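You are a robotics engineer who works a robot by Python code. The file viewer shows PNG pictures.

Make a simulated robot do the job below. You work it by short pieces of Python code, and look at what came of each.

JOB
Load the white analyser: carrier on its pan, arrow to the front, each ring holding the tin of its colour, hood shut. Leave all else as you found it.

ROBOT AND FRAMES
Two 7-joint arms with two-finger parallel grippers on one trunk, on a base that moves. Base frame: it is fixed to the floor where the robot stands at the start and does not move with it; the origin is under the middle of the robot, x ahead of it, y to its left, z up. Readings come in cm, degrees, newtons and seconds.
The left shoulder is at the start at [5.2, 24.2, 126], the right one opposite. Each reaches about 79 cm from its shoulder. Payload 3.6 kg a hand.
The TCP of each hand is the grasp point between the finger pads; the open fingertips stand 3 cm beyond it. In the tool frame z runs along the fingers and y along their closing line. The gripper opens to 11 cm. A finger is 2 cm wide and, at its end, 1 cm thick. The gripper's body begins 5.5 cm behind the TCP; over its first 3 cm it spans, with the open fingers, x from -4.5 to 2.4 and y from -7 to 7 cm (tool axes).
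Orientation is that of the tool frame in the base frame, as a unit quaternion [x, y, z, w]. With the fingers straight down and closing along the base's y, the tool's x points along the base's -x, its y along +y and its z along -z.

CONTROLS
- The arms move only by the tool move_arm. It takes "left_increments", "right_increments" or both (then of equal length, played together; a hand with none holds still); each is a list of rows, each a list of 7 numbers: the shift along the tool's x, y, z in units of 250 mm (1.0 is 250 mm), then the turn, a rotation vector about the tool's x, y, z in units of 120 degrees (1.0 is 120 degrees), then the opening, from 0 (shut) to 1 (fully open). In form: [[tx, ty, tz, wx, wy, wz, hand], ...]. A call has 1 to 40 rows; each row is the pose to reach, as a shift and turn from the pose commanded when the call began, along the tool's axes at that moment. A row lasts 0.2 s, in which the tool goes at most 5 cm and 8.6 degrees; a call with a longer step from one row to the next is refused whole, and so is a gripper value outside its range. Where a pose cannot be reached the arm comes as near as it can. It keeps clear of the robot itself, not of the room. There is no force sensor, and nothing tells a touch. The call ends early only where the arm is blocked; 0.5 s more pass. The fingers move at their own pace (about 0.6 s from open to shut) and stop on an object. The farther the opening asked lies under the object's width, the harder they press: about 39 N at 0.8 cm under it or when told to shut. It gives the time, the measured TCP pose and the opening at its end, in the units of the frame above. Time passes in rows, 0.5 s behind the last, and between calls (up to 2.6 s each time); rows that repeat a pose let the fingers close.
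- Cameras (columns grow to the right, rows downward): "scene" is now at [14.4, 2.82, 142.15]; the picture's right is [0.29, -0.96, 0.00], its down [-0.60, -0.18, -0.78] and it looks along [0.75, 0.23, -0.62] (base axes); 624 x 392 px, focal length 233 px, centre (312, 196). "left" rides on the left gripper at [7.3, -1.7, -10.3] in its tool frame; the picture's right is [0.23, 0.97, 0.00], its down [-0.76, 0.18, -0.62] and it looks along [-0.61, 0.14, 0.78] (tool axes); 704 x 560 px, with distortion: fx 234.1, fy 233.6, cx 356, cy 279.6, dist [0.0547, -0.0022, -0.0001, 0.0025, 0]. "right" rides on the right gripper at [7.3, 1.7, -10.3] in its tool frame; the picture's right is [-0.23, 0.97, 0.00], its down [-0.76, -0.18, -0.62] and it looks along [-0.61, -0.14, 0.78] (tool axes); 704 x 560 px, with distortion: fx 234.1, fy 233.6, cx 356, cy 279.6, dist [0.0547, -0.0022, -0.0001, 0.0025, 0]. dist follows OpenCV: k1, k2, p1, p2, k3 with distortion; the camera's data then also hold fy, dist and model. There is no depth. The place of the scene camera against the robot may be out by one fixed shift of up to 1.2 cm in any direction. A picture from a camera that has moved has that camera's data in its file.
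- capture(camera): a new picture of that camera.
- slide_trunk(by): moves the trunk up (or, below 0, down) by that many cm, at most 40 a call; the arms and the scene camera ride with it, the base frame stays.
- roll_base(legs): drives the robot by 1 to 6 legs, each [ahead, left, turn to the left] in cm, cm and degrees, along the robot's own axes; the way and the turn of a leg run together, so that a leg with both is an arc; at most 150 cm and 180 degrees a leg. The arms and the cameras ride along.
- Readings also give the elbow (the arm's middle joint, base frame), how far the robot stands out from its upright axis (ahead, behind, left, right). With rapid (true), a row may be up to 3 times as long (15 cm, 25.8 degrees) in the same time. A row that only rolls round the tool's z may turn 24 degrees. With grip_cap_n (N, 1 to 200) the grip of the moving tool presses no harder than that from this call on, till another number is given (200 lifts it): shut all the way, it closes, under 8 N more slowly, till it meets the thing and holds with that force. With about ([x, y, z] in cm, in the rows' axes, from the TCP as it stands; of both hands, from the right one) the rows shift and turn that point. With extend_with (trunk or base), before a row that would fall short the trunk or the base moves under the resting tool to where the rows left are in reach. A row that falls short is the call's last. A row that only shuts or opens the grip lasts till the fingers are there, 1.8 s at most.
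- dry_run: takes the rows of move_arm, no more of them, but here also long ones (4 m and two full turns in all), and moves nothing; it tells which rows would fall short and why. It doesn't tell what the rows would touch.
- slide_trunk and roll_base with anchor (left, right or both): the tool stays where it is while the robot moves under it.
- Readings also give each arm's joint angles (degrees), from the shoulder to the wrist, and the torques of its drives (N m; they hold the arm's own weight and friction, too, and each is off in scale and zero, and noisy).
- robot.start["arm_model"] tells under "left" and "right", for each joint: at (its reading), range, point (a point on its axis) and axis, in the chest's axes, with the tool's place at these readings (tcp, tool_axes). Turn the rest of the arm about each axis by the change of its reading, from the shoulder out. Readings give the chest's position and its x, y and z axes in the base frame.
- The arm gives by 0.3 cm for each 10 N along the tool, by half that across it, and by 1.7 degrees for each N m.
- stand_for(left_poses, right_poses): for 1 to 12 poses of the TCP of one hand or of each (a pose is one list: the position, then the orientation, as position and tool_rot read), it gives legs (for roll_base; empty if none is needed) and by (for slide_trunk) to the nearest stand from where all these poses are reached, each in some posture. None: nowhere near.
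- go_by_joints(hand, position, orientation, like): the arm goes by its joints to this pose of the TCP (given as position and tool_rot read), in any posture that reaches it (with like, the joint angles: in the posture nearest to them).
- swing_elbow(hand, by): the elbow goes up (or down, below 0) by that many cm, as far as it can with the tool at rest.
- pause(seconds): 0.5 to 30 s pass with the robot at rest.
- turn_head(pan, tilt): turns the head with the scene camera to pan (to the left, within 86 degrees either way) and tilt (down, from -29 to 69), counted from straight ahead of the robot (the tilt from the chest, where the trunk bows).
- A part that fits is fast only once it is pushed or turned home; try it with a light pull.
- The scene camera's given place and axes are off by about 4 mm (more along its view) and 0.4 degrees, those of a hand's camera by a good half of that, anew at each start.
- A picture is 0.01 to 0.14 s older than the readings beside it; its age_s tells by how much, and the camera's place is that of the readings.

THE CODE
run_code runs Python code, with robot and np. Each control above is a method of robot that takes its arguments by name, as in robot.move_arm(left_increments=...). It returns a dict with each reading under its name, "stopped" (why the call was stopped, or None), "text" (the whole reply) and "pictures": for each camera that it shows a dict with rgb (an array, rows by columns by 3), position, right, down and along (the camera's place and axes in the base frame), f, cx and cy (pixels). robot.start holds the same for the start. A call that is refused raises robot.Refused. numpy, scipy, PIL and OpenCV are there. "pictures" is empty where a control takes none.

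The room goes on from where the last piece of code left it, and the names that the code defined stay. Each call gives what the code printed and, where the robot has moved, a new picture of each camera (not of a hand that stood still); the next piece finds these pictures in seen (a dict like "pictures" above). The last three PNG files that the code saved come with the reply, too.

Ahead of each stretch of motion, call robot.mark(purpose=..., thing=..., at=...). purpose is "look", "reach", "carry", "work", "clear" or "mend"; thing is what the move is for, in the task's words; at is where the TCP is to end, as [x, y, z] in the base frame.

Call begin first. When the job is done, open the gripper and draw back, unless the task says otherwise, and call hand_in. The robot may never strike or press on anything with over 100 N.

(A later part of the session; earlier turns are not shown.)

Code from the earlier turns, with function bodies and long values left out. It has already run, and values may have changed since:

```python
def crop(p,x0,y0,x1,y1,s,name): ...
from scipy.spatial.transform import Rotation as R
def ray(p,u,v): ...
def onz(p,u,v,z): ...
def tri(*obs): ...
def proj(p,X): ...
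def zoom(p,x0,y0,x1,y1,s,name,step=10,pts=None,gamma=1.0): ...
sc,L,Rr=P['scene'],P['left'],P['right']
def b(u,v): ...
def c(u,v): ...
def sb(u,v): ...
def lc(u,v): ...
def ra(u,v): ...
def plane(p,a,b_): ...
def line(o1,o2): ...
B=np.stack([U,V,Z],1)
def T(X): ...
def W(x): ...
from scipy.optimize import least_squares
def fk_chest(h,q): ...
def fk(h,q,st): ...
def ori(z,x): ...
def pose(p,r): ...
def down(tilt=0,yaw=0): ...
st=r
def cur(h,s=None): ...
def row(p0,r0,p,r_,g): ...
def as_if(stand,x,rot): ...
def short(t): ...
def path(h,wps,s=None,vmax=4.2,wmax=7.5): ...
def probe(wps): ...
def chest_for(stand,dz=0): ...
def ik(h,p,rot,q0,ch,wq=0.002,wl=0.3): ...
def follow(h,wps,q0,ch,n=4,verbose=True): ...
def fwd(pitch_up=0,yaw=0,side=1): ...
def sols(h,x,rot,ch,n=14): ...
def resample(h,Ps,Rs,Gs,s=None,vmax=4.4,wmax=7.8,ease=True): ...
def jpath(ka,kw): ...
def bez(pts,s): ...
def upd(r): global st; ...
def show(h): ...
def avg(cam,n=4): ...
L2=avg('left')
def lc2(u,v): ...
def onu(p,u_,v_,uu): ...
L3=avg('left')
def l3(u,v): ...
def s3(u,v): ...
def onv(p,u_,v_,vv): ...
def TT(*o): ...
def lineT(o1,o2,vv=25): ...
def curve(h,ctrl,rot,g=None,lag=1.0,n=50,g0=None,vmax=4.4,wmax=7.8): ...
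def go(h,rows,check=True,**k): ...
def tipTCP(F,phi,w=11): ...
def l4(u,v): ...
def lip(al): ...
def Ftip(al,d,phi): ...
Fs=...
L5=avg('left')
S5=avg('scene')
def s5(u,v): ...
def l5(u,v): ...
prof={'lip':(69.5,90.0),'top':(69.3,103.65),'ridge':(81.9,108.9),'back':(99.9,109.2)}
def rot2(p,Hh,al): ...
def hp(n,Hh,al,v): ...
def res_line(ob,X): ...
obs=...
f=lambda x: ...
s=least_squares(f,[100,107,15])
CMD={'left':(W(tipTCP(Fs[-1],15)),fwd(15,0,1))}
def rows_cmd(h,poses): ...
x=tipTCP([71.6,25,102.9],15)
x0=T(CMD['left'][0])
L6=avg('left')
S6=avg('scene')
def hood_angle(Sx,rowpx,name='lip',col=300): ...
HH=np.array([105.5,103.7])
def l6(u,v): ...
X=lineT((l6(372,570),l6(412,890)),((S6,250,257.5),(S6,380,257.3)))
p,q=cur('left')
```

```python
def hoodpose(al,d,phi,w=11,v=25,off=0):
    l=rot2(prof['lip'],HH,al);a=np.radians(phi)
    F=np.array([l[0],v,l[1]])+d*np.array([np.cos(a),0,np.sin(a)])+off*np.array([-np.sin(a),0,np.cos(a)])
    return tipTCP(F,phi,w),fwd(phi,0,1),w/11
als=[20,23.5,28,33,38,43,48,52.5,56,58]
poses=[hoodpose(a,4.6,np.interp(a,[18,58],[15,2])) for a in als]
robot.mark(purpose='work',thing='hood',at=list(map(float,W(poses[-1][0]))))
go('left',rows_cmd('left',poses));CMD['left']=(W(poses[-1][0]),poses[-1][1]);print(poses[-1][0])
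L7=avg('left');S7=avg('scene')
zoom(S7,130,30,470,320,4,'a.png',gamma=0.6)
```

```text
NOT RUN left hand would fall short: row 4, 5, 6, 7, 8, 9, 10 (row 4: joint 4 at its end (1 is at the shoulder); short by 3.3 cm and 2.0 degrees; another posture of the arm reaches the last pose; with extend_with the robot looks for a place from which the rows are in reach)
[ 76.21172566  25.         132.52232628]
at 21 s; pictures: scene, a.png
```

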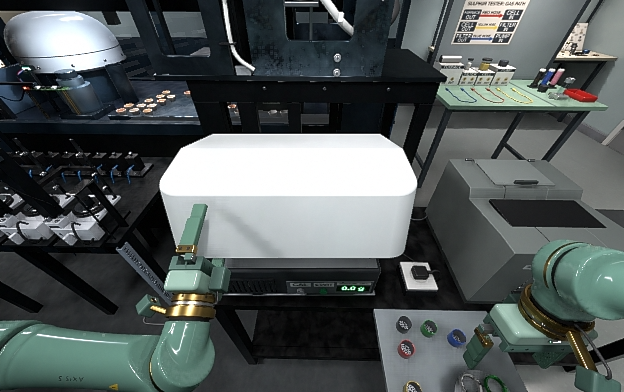

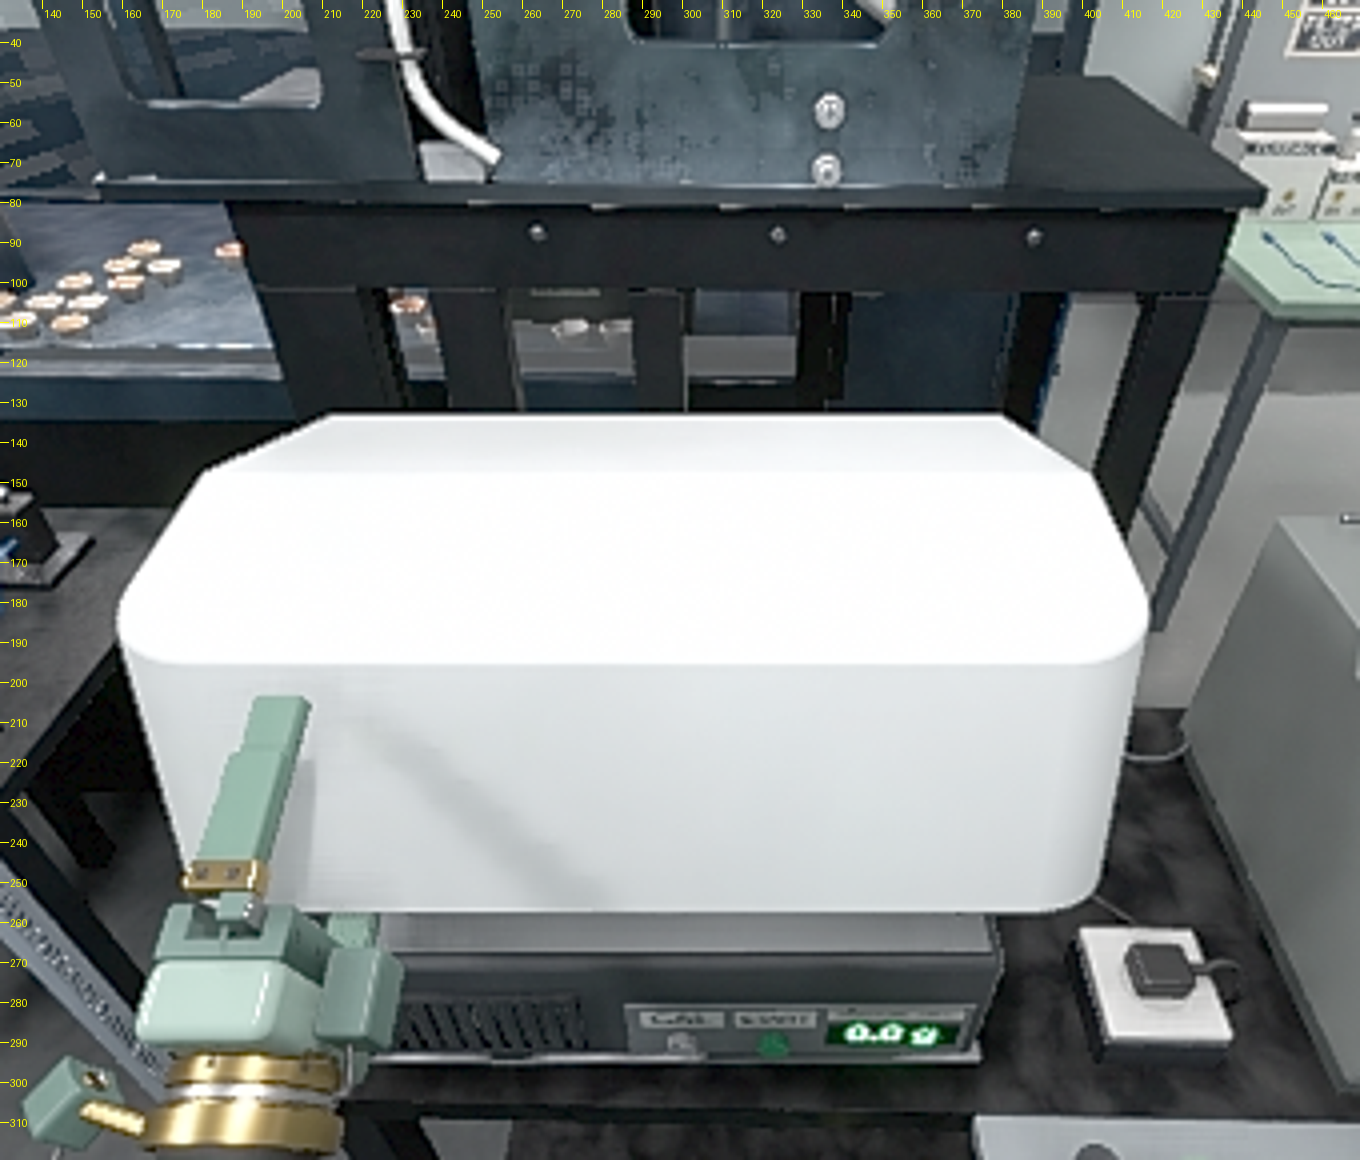

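```python
CMD['left']=(W(tipTCP([71.6,25,102.9],15)),fwd(15,0,1))
def hoodpose(al,d,phi,yaw=0,w=11,v=25,off=0):
    l=rot2(prof['lip'],HH,al);rot=fwd(phi,yaw,1)
    z=rot.apply([0,0,1])@B;y=rot.apply([0,1,0])@B
    return np.array([l[0],v,l[1]])+(d-3)*z+(off+w/2)*y,rot,w/11
als=[19.5,22,25.5,30,35,40,45,50,54.5,58]
for ymax in(20,26):
    poses=[hoodpose(a,np.interp(a,[18,26],[4.6,3.8]),np.interp(a,[18,58],[15,2]),np.interp(a,[18,22,32,45,58],[0,8,ymax,ymax,ymax-6])) for a in als]
    rows=rows_cmd('left',poses);d=robot.dry_run(left_increments=rows)['text'];print(ymax,d)
    if 'every' in d: break
robot.mark(purpose='work',thing='hood',at=list(map(float,W(poses[-1][0]))))
if go('left',rows):
    CMD['left']=(W(poses[-1][0]),poses[-1][1]);print(poses[-1][0])
    L7=avg('left');S7=avg('scene')
    zoom(S7,130,30,470,320,4,'a.png',gamma=0.6)
```

```text
20 every row is in reach
left [ 75.65  25.4  132.43] z [0.97 0.25 0.04] x [-0.25  0.97 -0.01] w 11.0 q [64.8, 25.6, -45.0, 136.0, 34.1, -135.9, 7.9] tq [13.59, 0.25, 4.61, 0.92, -0.74, -0.05, -0.22] elb [ 58.17  42.73 113.09]
[ 75.39416571  25.14698338 132.49440669]
at 24 s; pictures: scene, left, a.png
```

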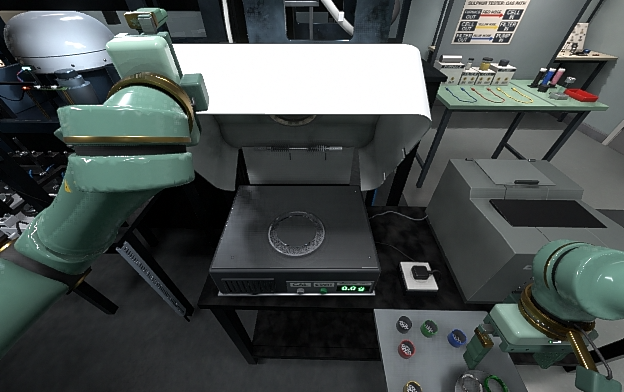

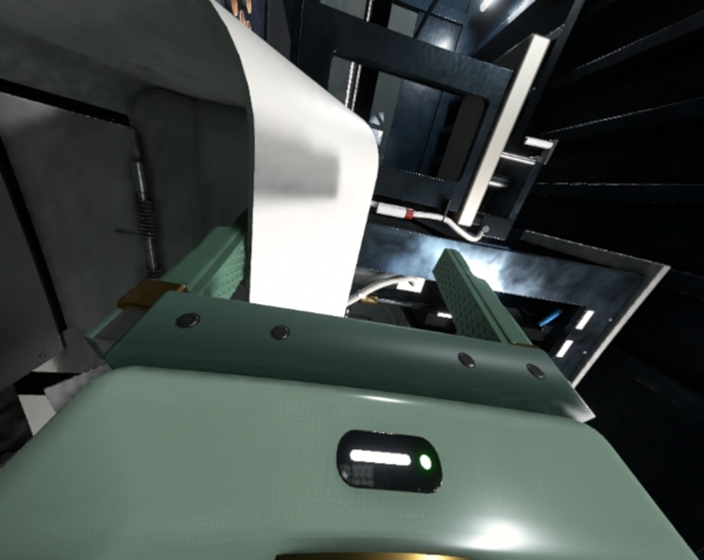

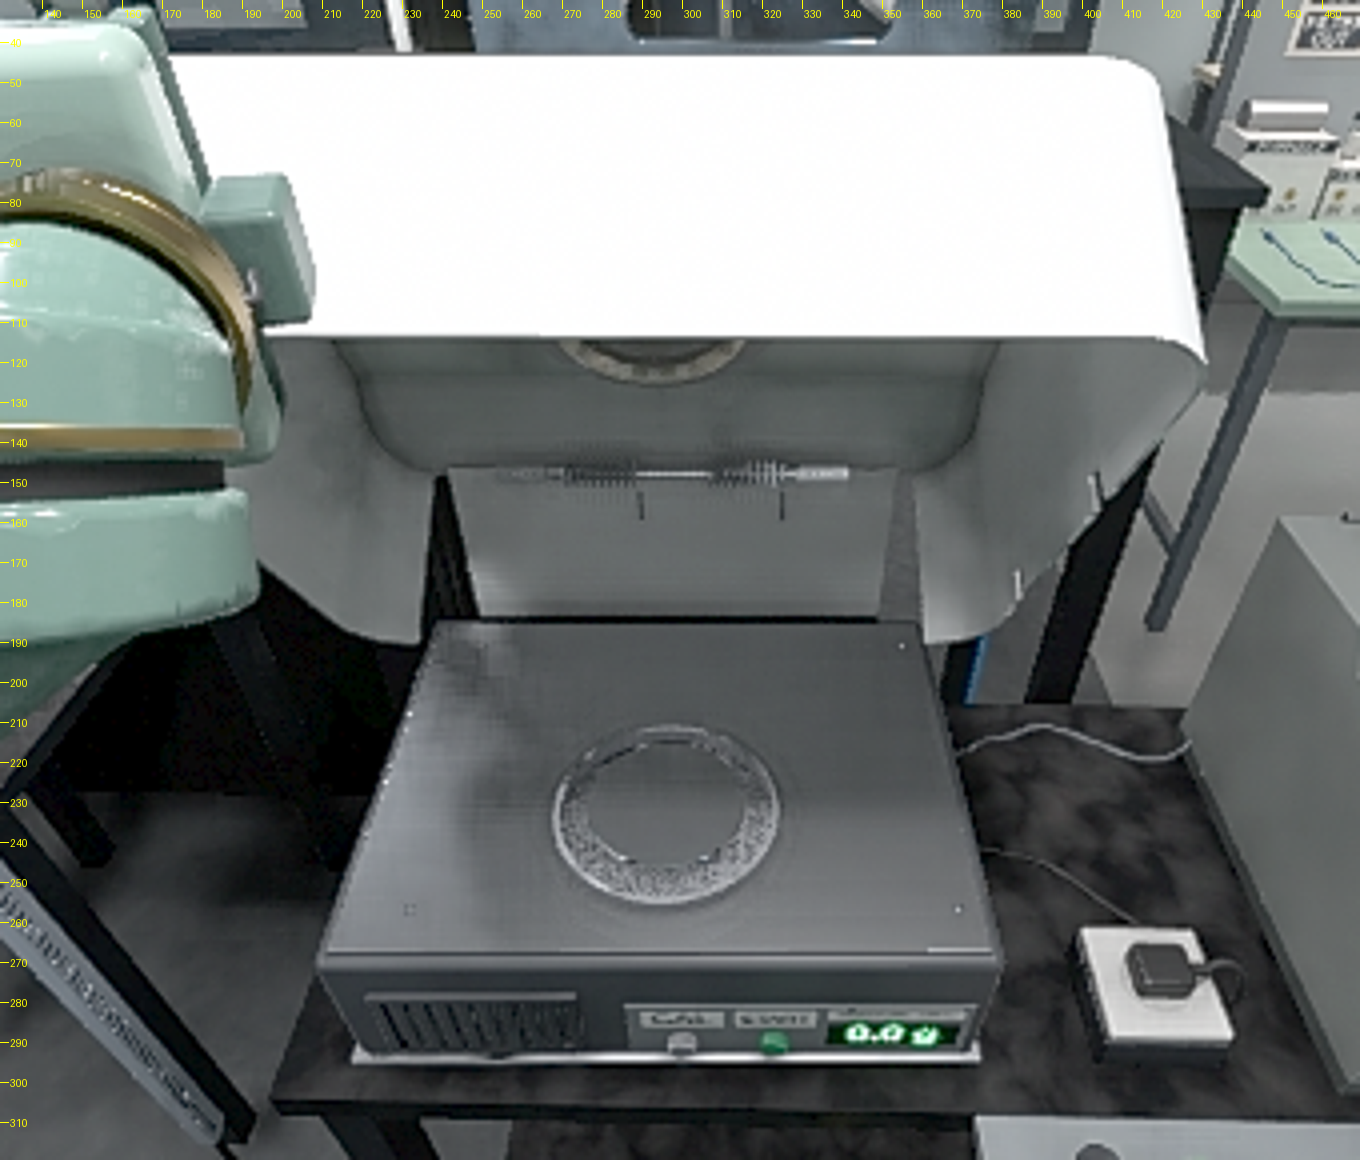

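```python
zoom(L7,100,60,420,330,4,'b.png',step=20,gamma=0.6)
zoom(S7,255,200,340,265,14,'a.png',step=5,gamma=0.6)
def edge_row(img,col,r0,r1):
    a=img[r0:r1,col-3:col+4].astype(float).mean((1,2));g=np.abs(np.diff(a));i=g.argmax();lo=max(0,i-1);w=g[lo:i+2];return r0+.5+(w*np.arange(lo,lo+len(w))).sum()/w.sum()
def edge_col(img,rw,c0,c1): return edge_row(img.transpose(1,0,2),rw,c0,c1)
lip7=edge_row(S7['rgb'],340,105,122);top7=edge_row(S7['rgb'],380,36,50);print(lip7,top7)
lp=[(L7,edge_col(L7['rgb'],r_,240,265),r_) for r_ in(190,280)];tp=[(L7,edge_col(L7['rgb'],r_,345,385),r_) for r_ in(190,260)];print([a[1:] for a in lp+tp])
obs7=[('lip',lp[0]),('lip',lp[1]),('lip',(S7,340,lip7)),('top',tp[0]),('top',tp[1]),('top',(S7,380,top7))]
f=lambda x:[res_line(o,hp(n,x[:2],x[2],10)) for n,o in obs]+[res_line(o,hp(n,x[:2],x[3],10)) for n,o in obs7]+[res_line((S7,298,147.8),W([x[0],10,x[1]]))]
s=least_squares(f,[105,104,19,58]);print(s.x,np.round(s.fun,2))
X=lineT(lp,((S7,250,lip7),(S7,340,lip7)));p,q=cur('left');print(X,'lip in tool',q.inv().apply(W(X[0])-p))
```

```text
113.6574402125775 43.380979369757426
[(np.float64(253.25521739130434), 190), (np.float64(249.6663220767287), 280), (np.float64(373.4268461007591), 190), (np.float64(356.8331635252165), 260)]
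[105.2499533  103.6864101   19.52209736  58.90388675] [-0.01  0.   -0.05 -0.04 -0.05  0.2  -0.15 -0.08 -0.    0.02 -0.17  0.18
  0.2   0.04 -0.24]
(array([ 76.58,  25.  , 126.8 ]), array([-0.029,  1.   ,  0.013]), np.float64(0.12)) lip in tool [-0.59439579 -5.65798312  0.59192362]
at 24 s; pictures: b.png, a.png
```

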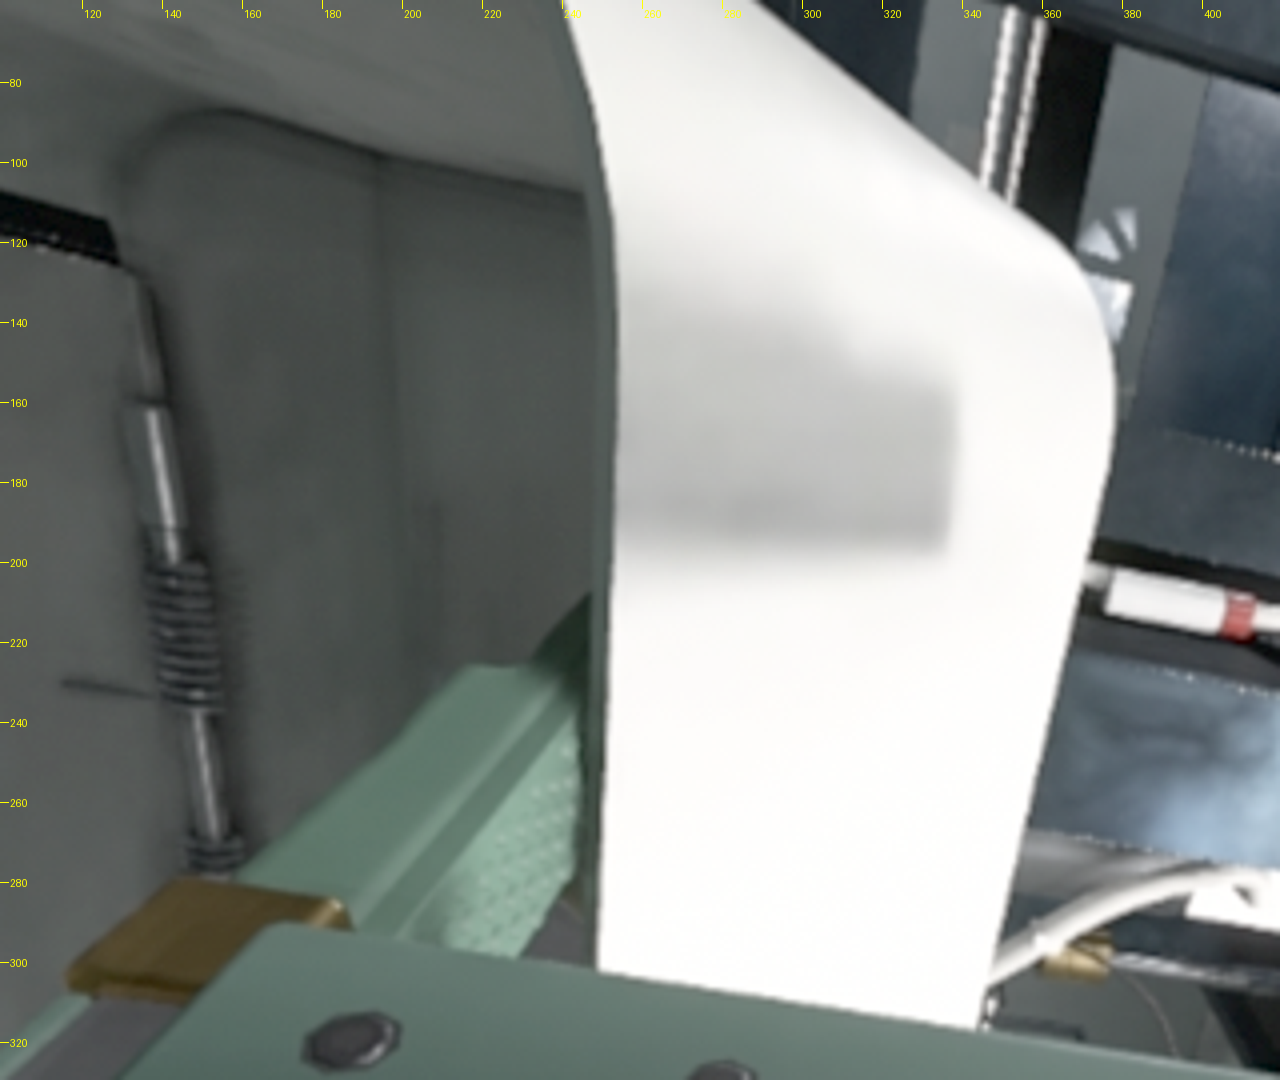

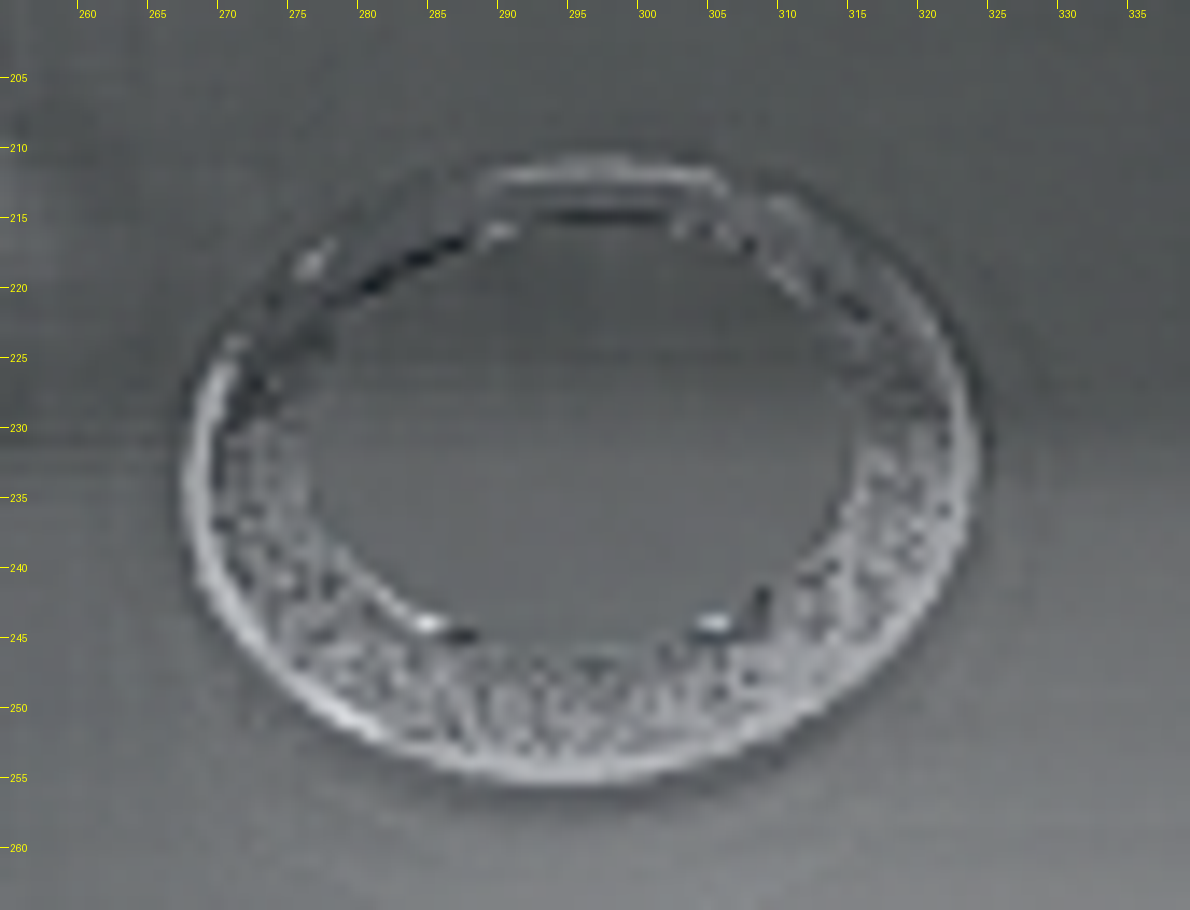

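```python
HH=np.array([105.25,103.7])
poses=[hoodpose(a,3.8,np.interp(a,[58,66],[2,-2]),np.interp(a,[58,66],[14,8])) for a in(60,62,64,66)]
robot.mark(purpose='work',thing='hood',at=list(map(float,W(poses[-1][0]))))
def hood_now():
    Sx=robot.capture(camera='scene')['pictures']['scene']
    a=Sx['rgb'][:200,336:345].astype(float).mean((1,2));w=np.where(a>215)[0]
    r_=edge_row(Sx['rgb'],340,w[-1]-3,w[-1]+5)
    return round(least_squares(lambda a:[res_line((Sx,340,r_),hp('lip',HH,a[0],10))],[60]).x[0],1)
print(hood_now())
if go('left',rows_cmd('left',poses)):
    CMD['left']=(W(poses[-1][0]),poses[-1][1]);print(poses[-1][0],hood_now())
```

```text
59.2
left [ 79.43  25.27 136.27] z [ 0.99  0.14 -0.03] x [-0.14  0.99 -0.  ] w 11.0 q [72.8, 27.3, -40.6, 127.4, 44.0, -125.0, 1.3] tq [12.44, 0.2, 4.66, -0.43, -0.7, 0.0, -0.17] elb [ 59.14  43.77 117.14]
[ 79.17540331  25.13798455 136.25568805] 68.7
at 25 s; pictures: scene, left
```

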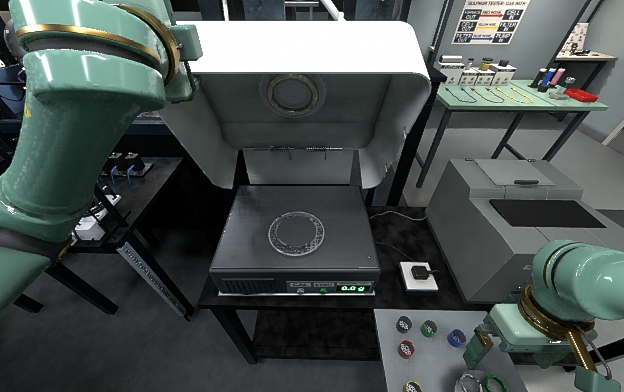

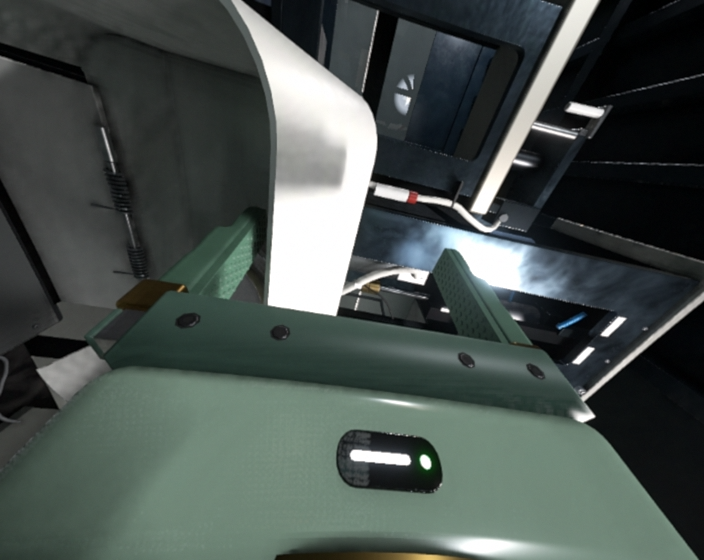

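```python
print(hood_now())
L8=avg('left');S8=avg('scene',6);R8=avg('right',6)
lp=[(L8,edge_col(L8['rgb'],r_,262,285),r_) for r_ in(190,280)];print([a[1:] for a in lp])
al=least_squares(lambda a:[res_line(o,hp('lip',HH,a[0],10)) for o in lp],[60]).x[0];print(al)
p,q=cur('left');print('lip in tool',q.inv().apply(hp('lip',HH,al,25)-p),T(hp('lip',HH,al,25)))
zoom(R8,250,85,385,235,8,'a.png',step=10,gamma=0.8)
zoom(R8,330,60,490,290,5,'b.png',step=10,gamma=0.8)
zoom(L6,50,190,190,370,6,'c.png',step=10,gamma=0.5)
print(hood_now())
```

```text
68.7
[(np.float64(274.25531914893617), 190), (np.float64(269.1067073170732), 280)]
68.57973316392992
lip in tool [-0.25410199 -4.29219141  0.11410659] [ 79.44  25.   131.98]
68.7
at 25 s; pictures: a.png, b.png, c.png
```

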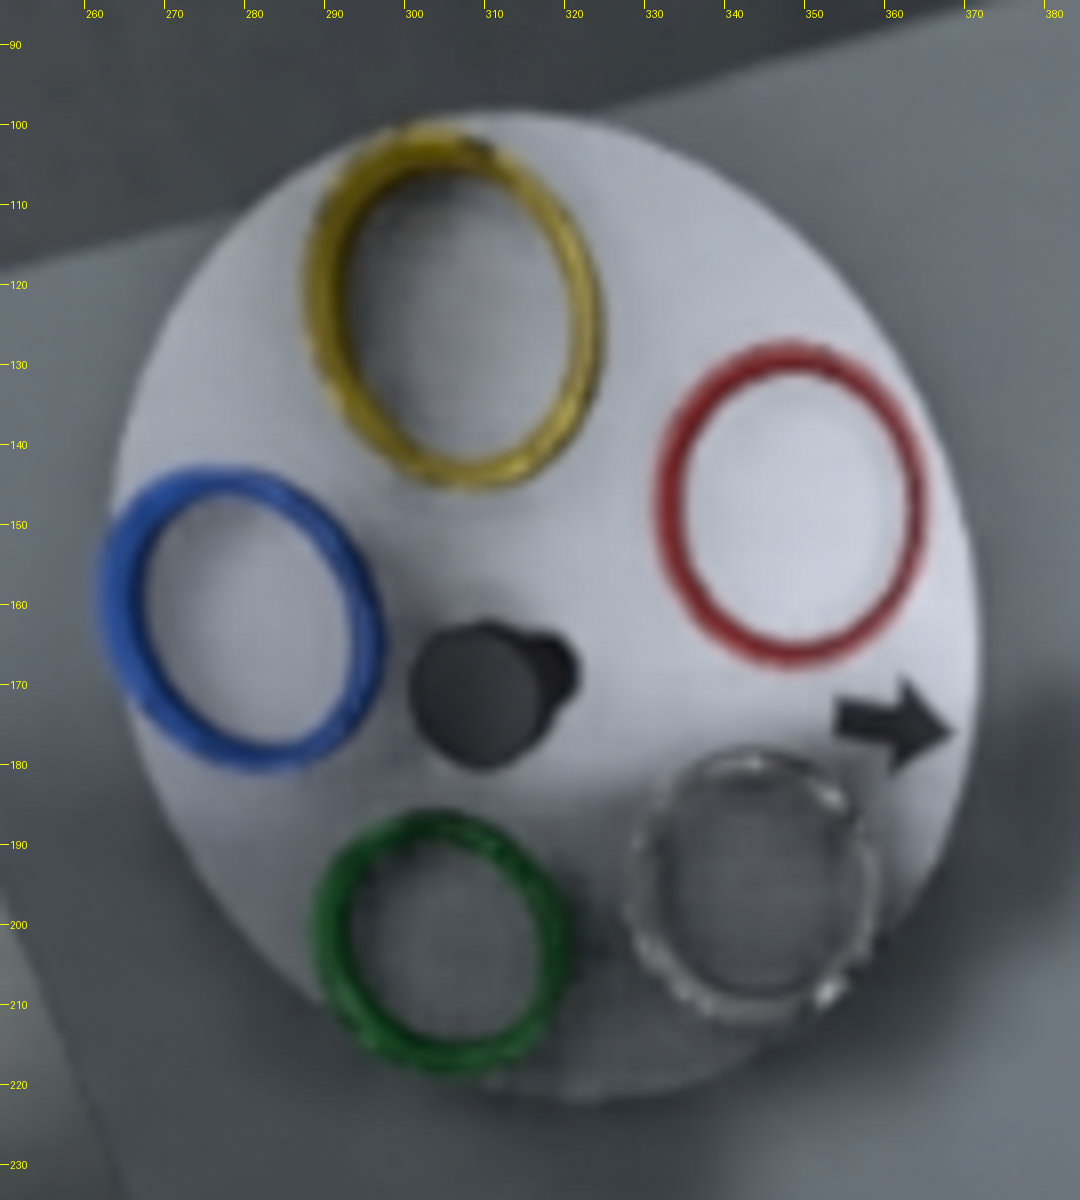

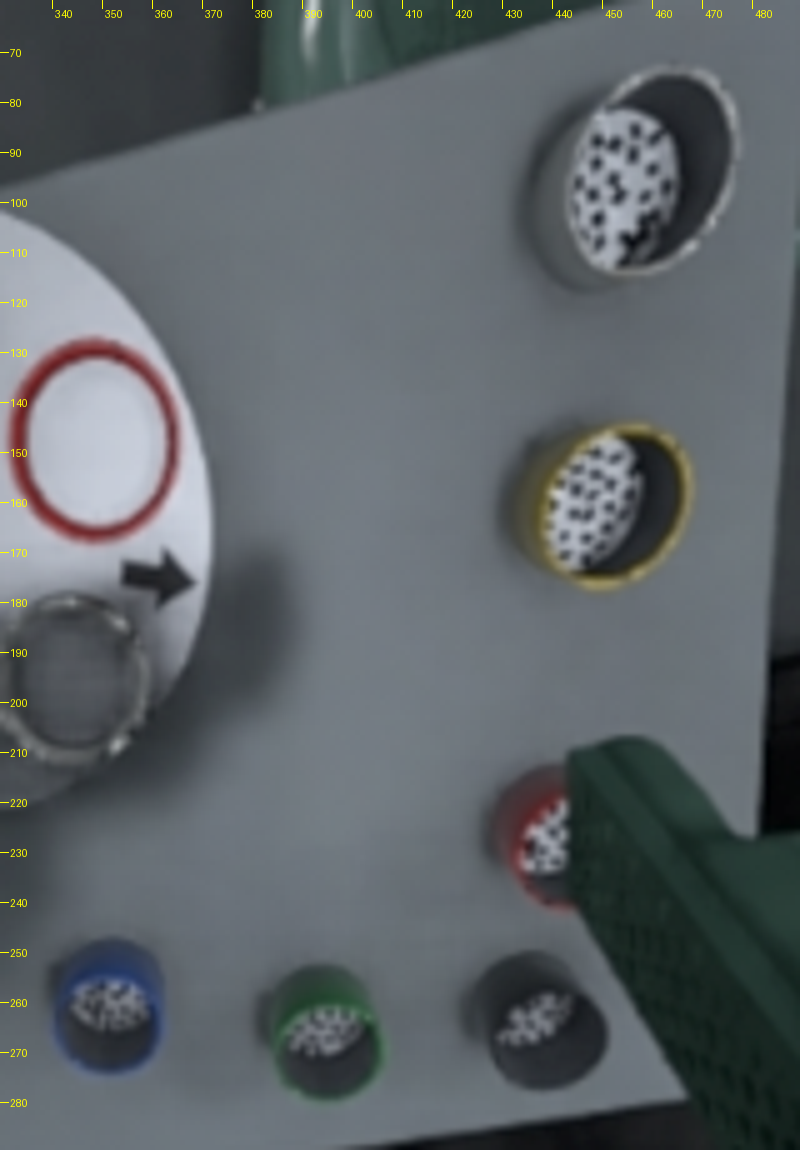

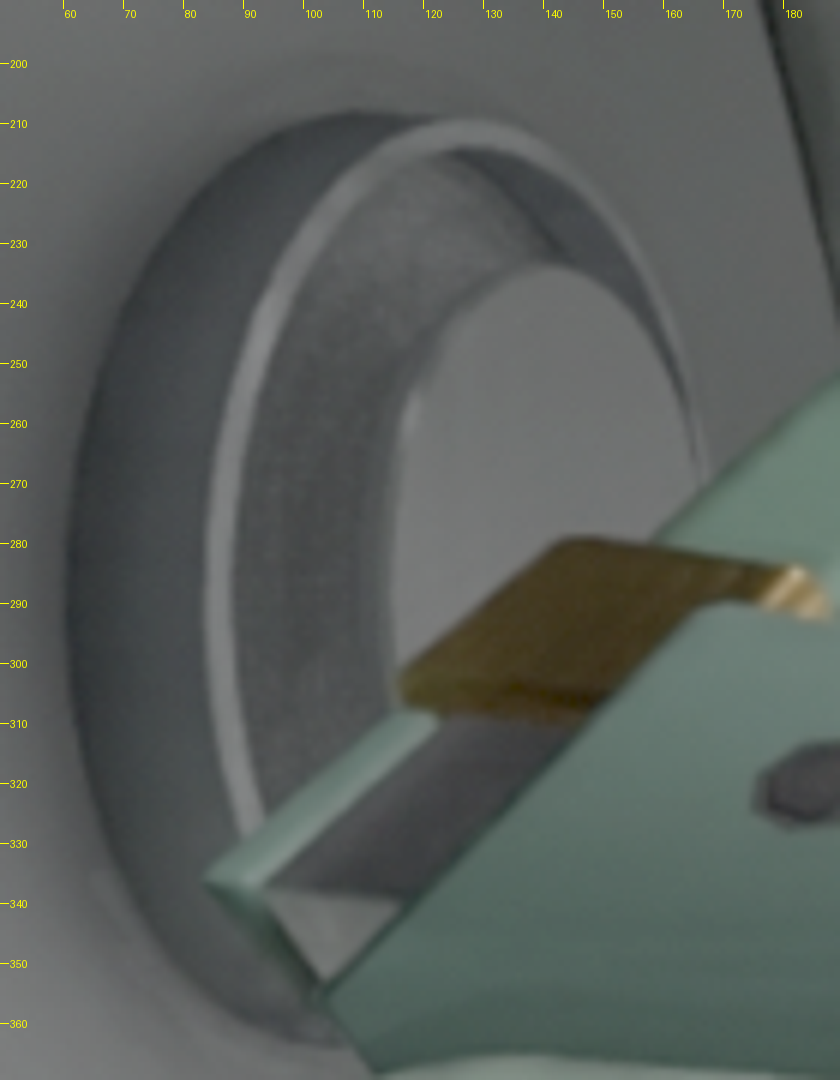

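```python
def circ(c,r,n=90):
    a=np.linspace(0,2*np.pi,n,endpoint=False);return (np.array(c)+r*np.stack([np.cos(a),np.sin(a),0*a],1))@B.T
def fitc(obs,x0,fix=None):
    "obs: (pic,u,v) on a level circle; x=(u,v,z,r) table frame"
    rays=[ray(*o) for o in obs];O=np.array([r_[0] for r_ in rays])@B;D=np.array([r_[1] for r_ in rays])@B
    fix=fix or {};free=[i for i in range(4) if i not in fix]
    def full(y):
        x=np.array(x0,float);x[free]=y
        for k,v in fix.items(): x[k]=v
        return x
    def f(y):
        x=full(y);Pp=O+D*((x[2]-O[:,2])/D[:,2])[:,None];return np.linalg.norm(Pp[:,:2]-x[:2],axis=1)-x[3]
    s=least_squares(f,np.array(x0,float)[free]);return full(s.x).round(2),round(float(np.sqrt(np.mean(s.fun**2))),3)
def Zm(p,x0,y0,s): return lambda pts:[(p,x0+u/s-.5,y0+v/s-.5) for u,v in pts]
z7=Zm(S7,255,200,14);z6=Zm(L6,50,190,6);z8=Zm(R8,250,85,8)
ring_s=z7([(196,480),(230,365),(350,718),(570,770),(800,720),(925,595),(966,450),(920,305),(600,172)])
ring_l=z6([(220,560),(232,430),(275,300),(345,195),(470,133),(570,175),(655,320),(228,720),(250,825)])
print('draft ring',fitc(ring_s+ring_l,[83,11,91,7]))
pan_s=z7([(600,220),(420,255),(308,430),(345,550),(430,622),(570,645),(715,622),(830,530),(858,420),(790,285)])
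pan_l=z6([(392,560),(396,680),(410,410),(460,310),(545,265),(630,320),(680,410)])
print('pan',fitc(pan_s+pan_l,[83,11,91,5]))
print('ring foot',fitc(z6([(67,600),(85,420),(140,270),(240,150),(360,112),(90,800),(160,950),(250,1025)]),[83,11,89,7],{3:7.3}))
# carrier
plate8=z8([(510,110),(700,157),(850,285),(950,470),(979,660),(950,840),(780,1040),(600,1104),(250,965),(160,830),(125,420),(200,275)])
zL=Zm(L,0,20,3);zR=Zm(Rr,245,130,5);zS=Zm(sc,330,235,7)
plateR=zR([(275,252),(360,285),(415,350),(428,405),(400,480),(160,345),(200,280)])
plateL=zL([(120,77),(220,140),(290,220),(322,300),(285,352)])
print('plate',fitc(plate8+plateR,[47,-30,77,7.7]),fitc(plate8+plateL,[47,-30,77,7.7]),fitc(plateR+plateL,[47,-30,77,7.7]))
k8=z8([(476,703)])[0]
print('knob',TT(k8,ra(275,437)),TT(k8,c(84,226)),TT(k8,b(673,455)),TT(ra(275,437),c(84,226)))
print('arrow tip',TT(z8([(955,733)])[0],ra(418,381),c(309,281)))
print('tray corner',TT((R8,493.5,47),ra(604,46),c(478,98)),TT((R8,222.5,125),ra(50,356)))
```

```text
draft ring (array([82.83, 11.14, 90.37,  7.45]), 0.28)
pan (array([83.1 , 11.19, 90.92,  5.35]), 0.299)
ring foot (array([80.97, 12.19, 90.17,  7.3 ]), 0.027)
plate (array([ 47.09, -30.78,  75.78,   6.82]), 0.097) (array([ 47.09, -30.9 ,  75.31,   6.91]), 0.109) (array([ 47.14, -30.81,  75.14,   6.74]), 0.071)
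knob (array([ 47.13, -30.88,  80.38]), [0.02, 0.02]) (array([ 47.14, -30.87,  80.48]), [0.02, 0.02]) (array([ 47.26, -30.22,  81.63]), [0.4, 0.4]) (array([ 47.14, -30.84,  80.49]), [0.03, 0.03])
arrow tip (array([ 49.44, -24.72,  75.57]), [0.11, 0.11, 0.2])
tray corner (array([ 40.95, -10.15,  74.13]), [0.11, 0.09, 0.08]) (array([ 40.17, -41.14,  73.96]), [0.02, 0.02])
at 25 s; pictures: none, as the robot has not moved
```

```python
zb=Zm(R8,330,60,5)
tin8={'white':zb([(675,68),(735,140),(715,225),(630,274),(570,205),(600,108)]),'yellow':zb([(635,428),(689,485),(665,555),(600,585),(547,525),(575,452)]),
 'green':zb([(328,1005),(382,1045),(330,1099),(277,1055)]),'blue':zb([(108,977),(162,1025),(110,1074),(56,1030)]),'black':zb([(543,993),(606,1040),(548,1088),(488,1040)]),'red':zb([(518,860),(530,825),(560,800),(540,897),(570,908)])}
cL={'white':c(394,167),'yellow':c(445,294),'red':c(503,432),'black':c(529,510),'green':c(440,495),'blue':c(330,463)}
cR={'white':ra(550,184),'yellow':ra(592,312),'red':ra(643,459),'black':ra(666,551),'green':ra(559,583),'blue':ra(445,598)}
tins={}
for n in tin8:
    X,e=TT(cL[n],cR[n]);print(n,X,e,fitc(tin8[n],[X[0],X[1],77.5,1.7],{2:77.5}));tins[n]=X
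zoom(S8,365,300,525,392,8,'a.png',gamma=.8)
zoom(Rr,320,145,390,265,10,'b.png',step=5,gamma=.8)
zoom(L5,20,200,180,410,5,'c.png',step=10,gamma=0.5)
```

```text
white [ 44.08 -14.45  77.57] [0.07, 0.07] (array([ 44.04, -14.36,  77.5 ,   1.59]), 0.039)
yellow [ 49.9  -15.27  77.44] [0.11, 0.11] (array([ 49.87, -15.06,  77.5 ,   1.57]), 0.033)
green [ 62.37 -23.5   76.82] [0.04, 0.04] (array([ 62.32, -23.32,  77.5 ,   1.53]), 0.012)
blue [ 60.09 -29.48  77.22] [0.05, 0.05] (array([ 60.16, -29.44,  77.5 ,   1.56]), 0.004)
black [ 63.35 -17.43  76.9 ] [0.12, 0.12] (array([ 63.2 , -17.25,  77.5 ,   1.59]), 0.048)
red [ 57.85 -16.28  77.09] [0.13, 0.13] (array([ 57.75, -16.11,  77.5 ,   1.54]), 0.026)
at 25 s; pictures: a.png, b.png, c.png
```

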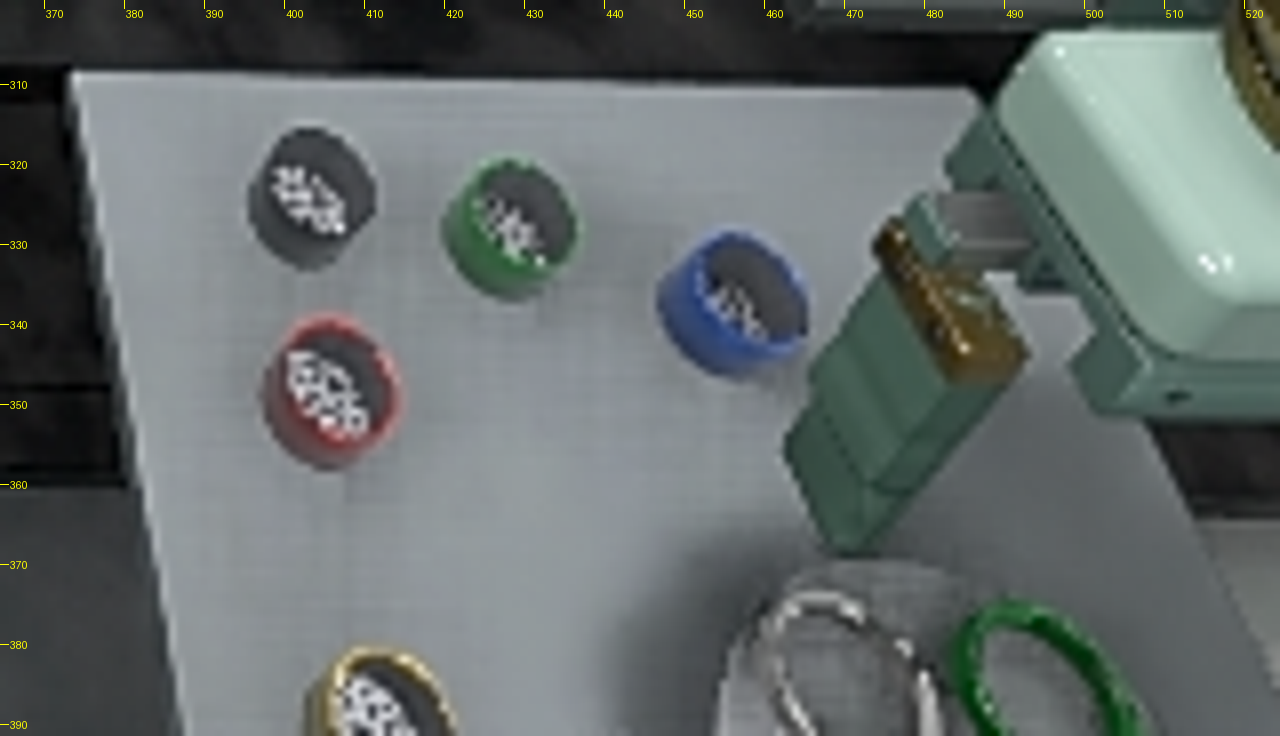

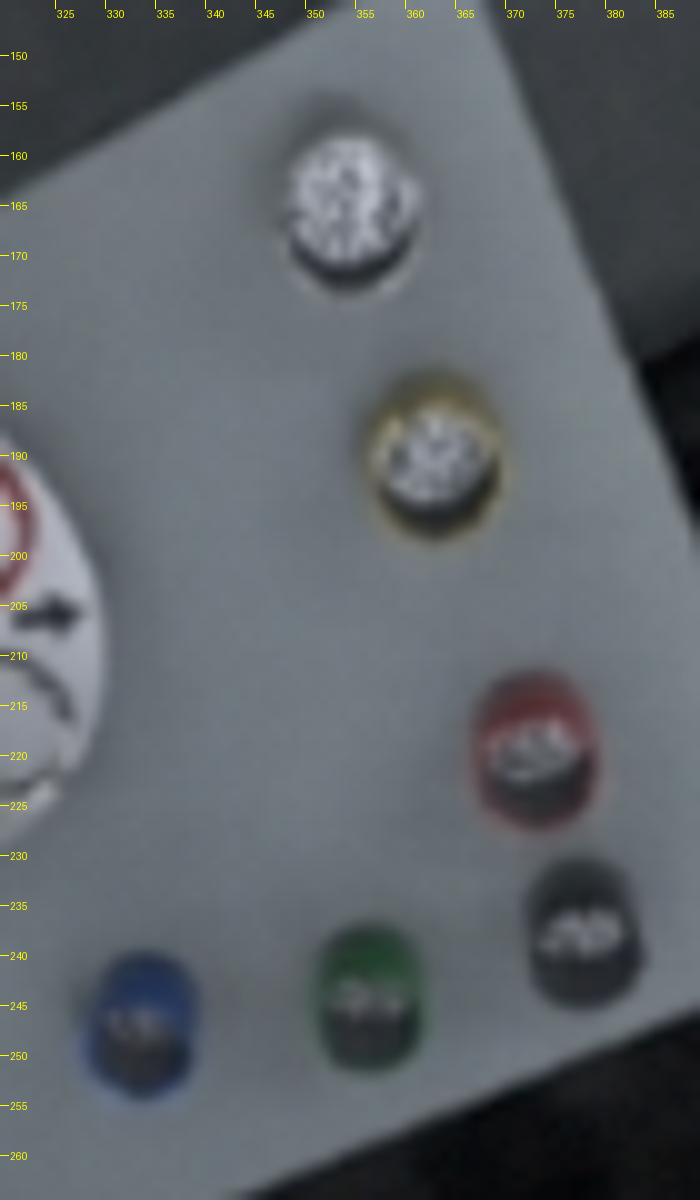

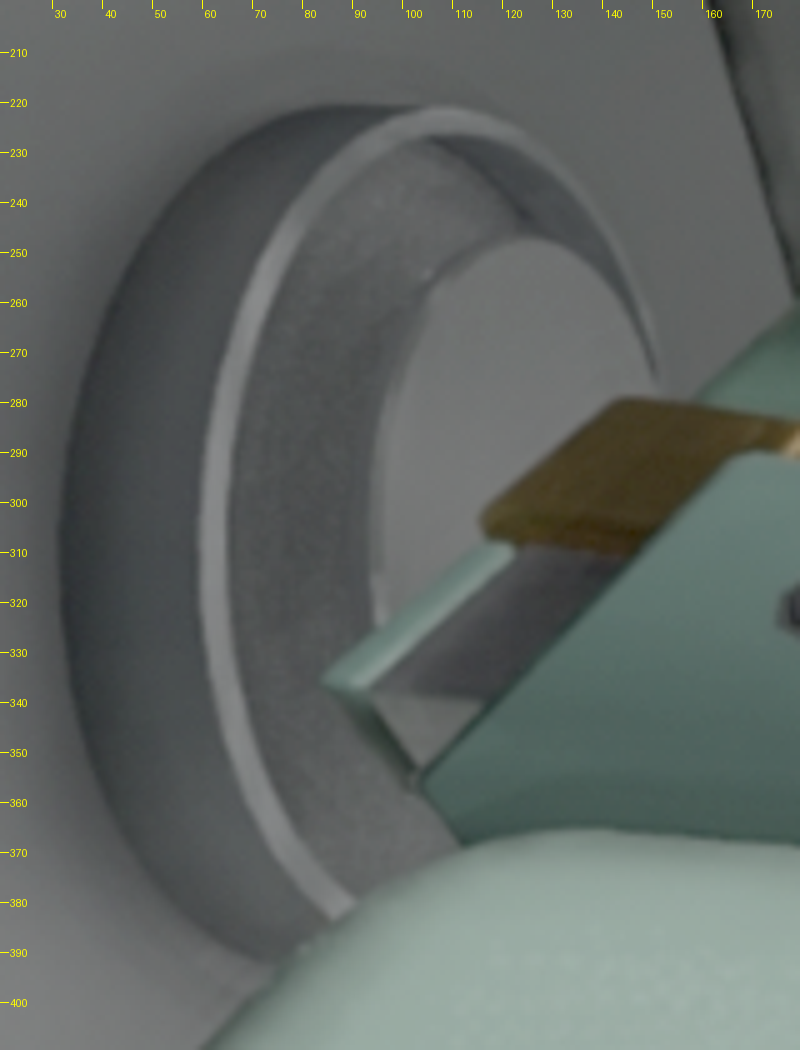

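```python
za=Zm(S8,365,300,8)
known={'tFL':[40.95,-10.15,74.13],'tFR':[40.17,-41.14,73.96],'knob':[47.14,-30.87,80.45]}
for n in tins: known[n]=list(fitc(tin8[n],[tins[n][0],tins[n][1],77.4,1.7],{2:77.4})[0][:3])
known['tBL']=TT(c(652,556),ra(805,543))[0];known['tBR']=TT(c(265,548),ra(341,737))[0]
known['cal']=TT(lc(487,265),(L2,208.5,108.5))[0];known['start']=TT(lc(361,269),(L2,218,149))[0];known['baseFL']=TT((L3,129,199),lc(952,237))[0]
for k in('tBL','tBR','cal','start','baseFL'): print(k,known[k])
ob=[('tFL',b(131,672)),('tFR',b(965,725)),('knob',b(673,455)),('tBL',b(103,104)),('tBR',b(724,135)),('white',b(243,550)),('yellow',b(243,407)),('red',b(241,243)),('black',b(248,146)),('green',b(384,167)),('blue',b(526,210)),('cal',sb(489,617)),('start',sb(577,619)),('baseFL',sb(180,629)),
 ('tBL',za([(72,73)])[0]),('black',za([(324,181)])[0]),('green',za([(524,212)])[0]),('blue',za([(752,287)])[0]),('red',za([(342,372)])[0]),('cal',s3(678,830)),('start',s3(792,830)),('baseFL',s3(266,850))]
def corr(p,x):
    A=np.stack([p['right'],p['down'],p['along']],1);A2=A@R.from_rotvec(np.radians(x[3:6])).as_matrix()
    q=dict(p);q['position']=p['position']+A@x[:3];q['right'],q['down'],q['along']=A2.T;return q
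def f(x): return np.concatenate([proj(corr(o[0],x),W(known[n]))[0]-o[1:] for n,o in ob]+[x[:3]*.4,x[3:]*1.2])
s=least_squares(f,np.zeros(6));XS=s.x;print(XS.round(2),s.fun[:-6].round(1))
def cs(obs): return [(corr(p,XS),u,v) for p,u,v in obs]
z5=Zm(L5,20,200,5)
ring_l5=z5([(213,540),(225,400),(270,250),(345,160),(440,120),(530,150),(620,270),(228,700),(280,840),(335,900)])
pan_l5=z5([(385,500),(395,400),(435,290),(530,237),(600,280),(635,340)])
print('draft ring',fitc(cs(ring_s)+ring_l+ring_l5,[83,11,91,7]),fitc(cs(ring_s)+ring_l,[83,11,91,7]))
print('pan',fitc(cs(pan_s)+pan_l+pan_l5,[83,11,91,5]),fitc(cs(pan_s)+pan_l,[83,11,91,5]))
for z in(90.5,91,91.5,92): print(z,fitc(cs(pan_s),[83,11,z,5],{2:z}),fitc(pan_l+pan_l5,[83,11,z,5],{2:z}))
```

```text
tBL [ 67.61 -10.69  74.97]
tBR [ 67.47 -42.01  74.03]
cal [70.56  9.66 79.67]
start [70.64  3.39 79.68]
baseFL [70.9  33.12 76.68]
[ 0.75  0.34 -0.11 -0.24 -0.01  0.35] [ 0.6  0.1 -0.1  0.8  0.4 -0.1  0.1 -0.1  0.1 -0.   0.3  0.9 -0.   0.9
  0.3  0.6  0.5  0.3 -0.   0.   0.3  0.1  0.3 -0.4  0.2 -0.5 -0.5  0.4
  0.4 -0.4 -0.4 -0.5 -0.4 -0.8 -0.5 -0.8 -0.6  0.3 -0.1 -0.2  0.1 -0.6
 -0.5  0.2]
draft ring (array([82.5 , 10.68, 90.33,  7.59]), 0.125) (array([82.4 , 10.67, 90.41,  7.6 ]), 0.126)
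pan (array([82.59, 10.69, 90.93,  5.47]), 0.115) (array([82.56, 10.7 , 90.97,  5.49]), 0.105)
90.5 (array([82.91, 10.71, 90.5 ,  5.53]), 0.103) (array([83.54, 10.19, 90.5 ,  5.46]), 0.092)
91 (array([82.5 , 10.67, 91.  ,  5.48]), 0.102) (array([82.55, 11.08, 91.  ,  5.25]), 0.089)
91.5 (array([82.09, 10.63, 91.5 ,  5.42]), 0.101) (array([81.57, 11.97, 91.5 ,  5.03]), 0.089)
92 (array([81.68, 10.58, 92.  ,  5.37]), 0.1) (array([80.59, 12.85, 92.  ,  4.81]), 0.092)
at 25 s; pictures: none, as the robot has not moved
```

```python
rings8={'yellow':z8([(430,135),(545,190),(595,330),(565,440),(470,478),(360,415),(315,280),(345,175)]),
'red':z8([(790,352),(885,400),(918,500),(885,615),(792,658),(700,615),(665,500),(700,395)]),
'blue':z8([(220,477),(325,525),(370,640),(335,735),(250,762),(155,705),(113,590),(145,505)]),
'green':z8([(430,820),(520,855),(558,945),(525,1035),(445,1064),(360,1025),(323,930),(355,850)]),
'white':z8([(750,760),(835,795),(872,885),(830,990),(750,1012),(675,975),(637,885),(668,795)])}
rS={'white':b(553,415),'green':b(683,426),'blue':b(763,553),'yellow':b(674,626),'red':b(540,533)}
rL={'yellow':c(92,117),'red':c(222,202),'white':c(254,306),'green':c(165,297)}
for n,o in rings8.items():
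    x,e=fitc(o,[47,-30,76.2,2],{2:76.2});d=x[:2]-[47.13,-30.85]
    cc=proj(R8,W(x[:3]))[0]
    print(n,x,e,'r',np.hypot(*d).round(2),'ang',np.degrees(np.arctan2(d[1],d[0])).round(1),TT((R8,*cc),rL[n]) if n in rL else '')
a1=T(onz(*z8([(955,733)])[0],75.55));a0=T(onz(*z8([(836,716)])[0],75.55));print(a0,a1,np.degrees(np.arctan2(*(a1-[47.13,-30.85,0])[[1,0]])),np.degrees(np.arctan2(*(a1-a0)[[1,0]])))
print('knob',fitc(z8([(409,700),(430,650),(476,632),(525,655),(541,705),(520,752),(478,771),(428,748)]),[47,-30,80.45,1],{2:80.45}))
pts=[]
for z,r_ in[(80.45,.95),(79.2,.95),(75.55,.55)]: pts+=list(circ([47.13,-30.86,z],r_,24))
pts+=list(circ([47.1,-30.84,75.5],6.85,90))
zoom(L,0,35,120,145,10,'a.png',pts=proj(L,pts),gamma=.7)
zoom(corr(sc,XS),390,283,452,340,16,'b.png',step=5,pts=proj(corr(sc,XS),pts),gamma=.7)
zoom(L,0,35,120,145,10,'c.png',gamma=.7)
```

```text
yellow [ 42.49 -30.55  76.2    1.99] 0.04 r 4.65 ang 176.3 (array([ 42.51, -30.55,  76.18]), [0.02, 0.02])
red [ 45.85 -26.46  76.2    1.92] 0.025 r 4.57 ang 106.3 (array([ 45.89, -26.46,  76.22]), [0.04, 0.04])
blue [ 45.45 -35.05  76.2    1.94] 0.018 r 4.52 ang -111.8 
green [ 50.58 -33.63  76.2    1.97] 0.039 r 4.43 ang -38.9 (array([ 50.62, -33.63,  76.2 ]), [0.04, 0.04])
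white [ 50.85 -28.29  76.2    1.95] 0.021 r 4.52 ang 34.5 (array([ 50.87, -28.25,  76.55]), [0.08, 0.08])
[ 48.69 -26.46  75.55] [ 49.35 -24.66  75.55] 70.26998479069614 69.86369657175176
knob (array([ 47.11, -30.89,  80.45,   0.87]), 0.039)
at 25 s; pictures: a.png, b.png, c.png
```

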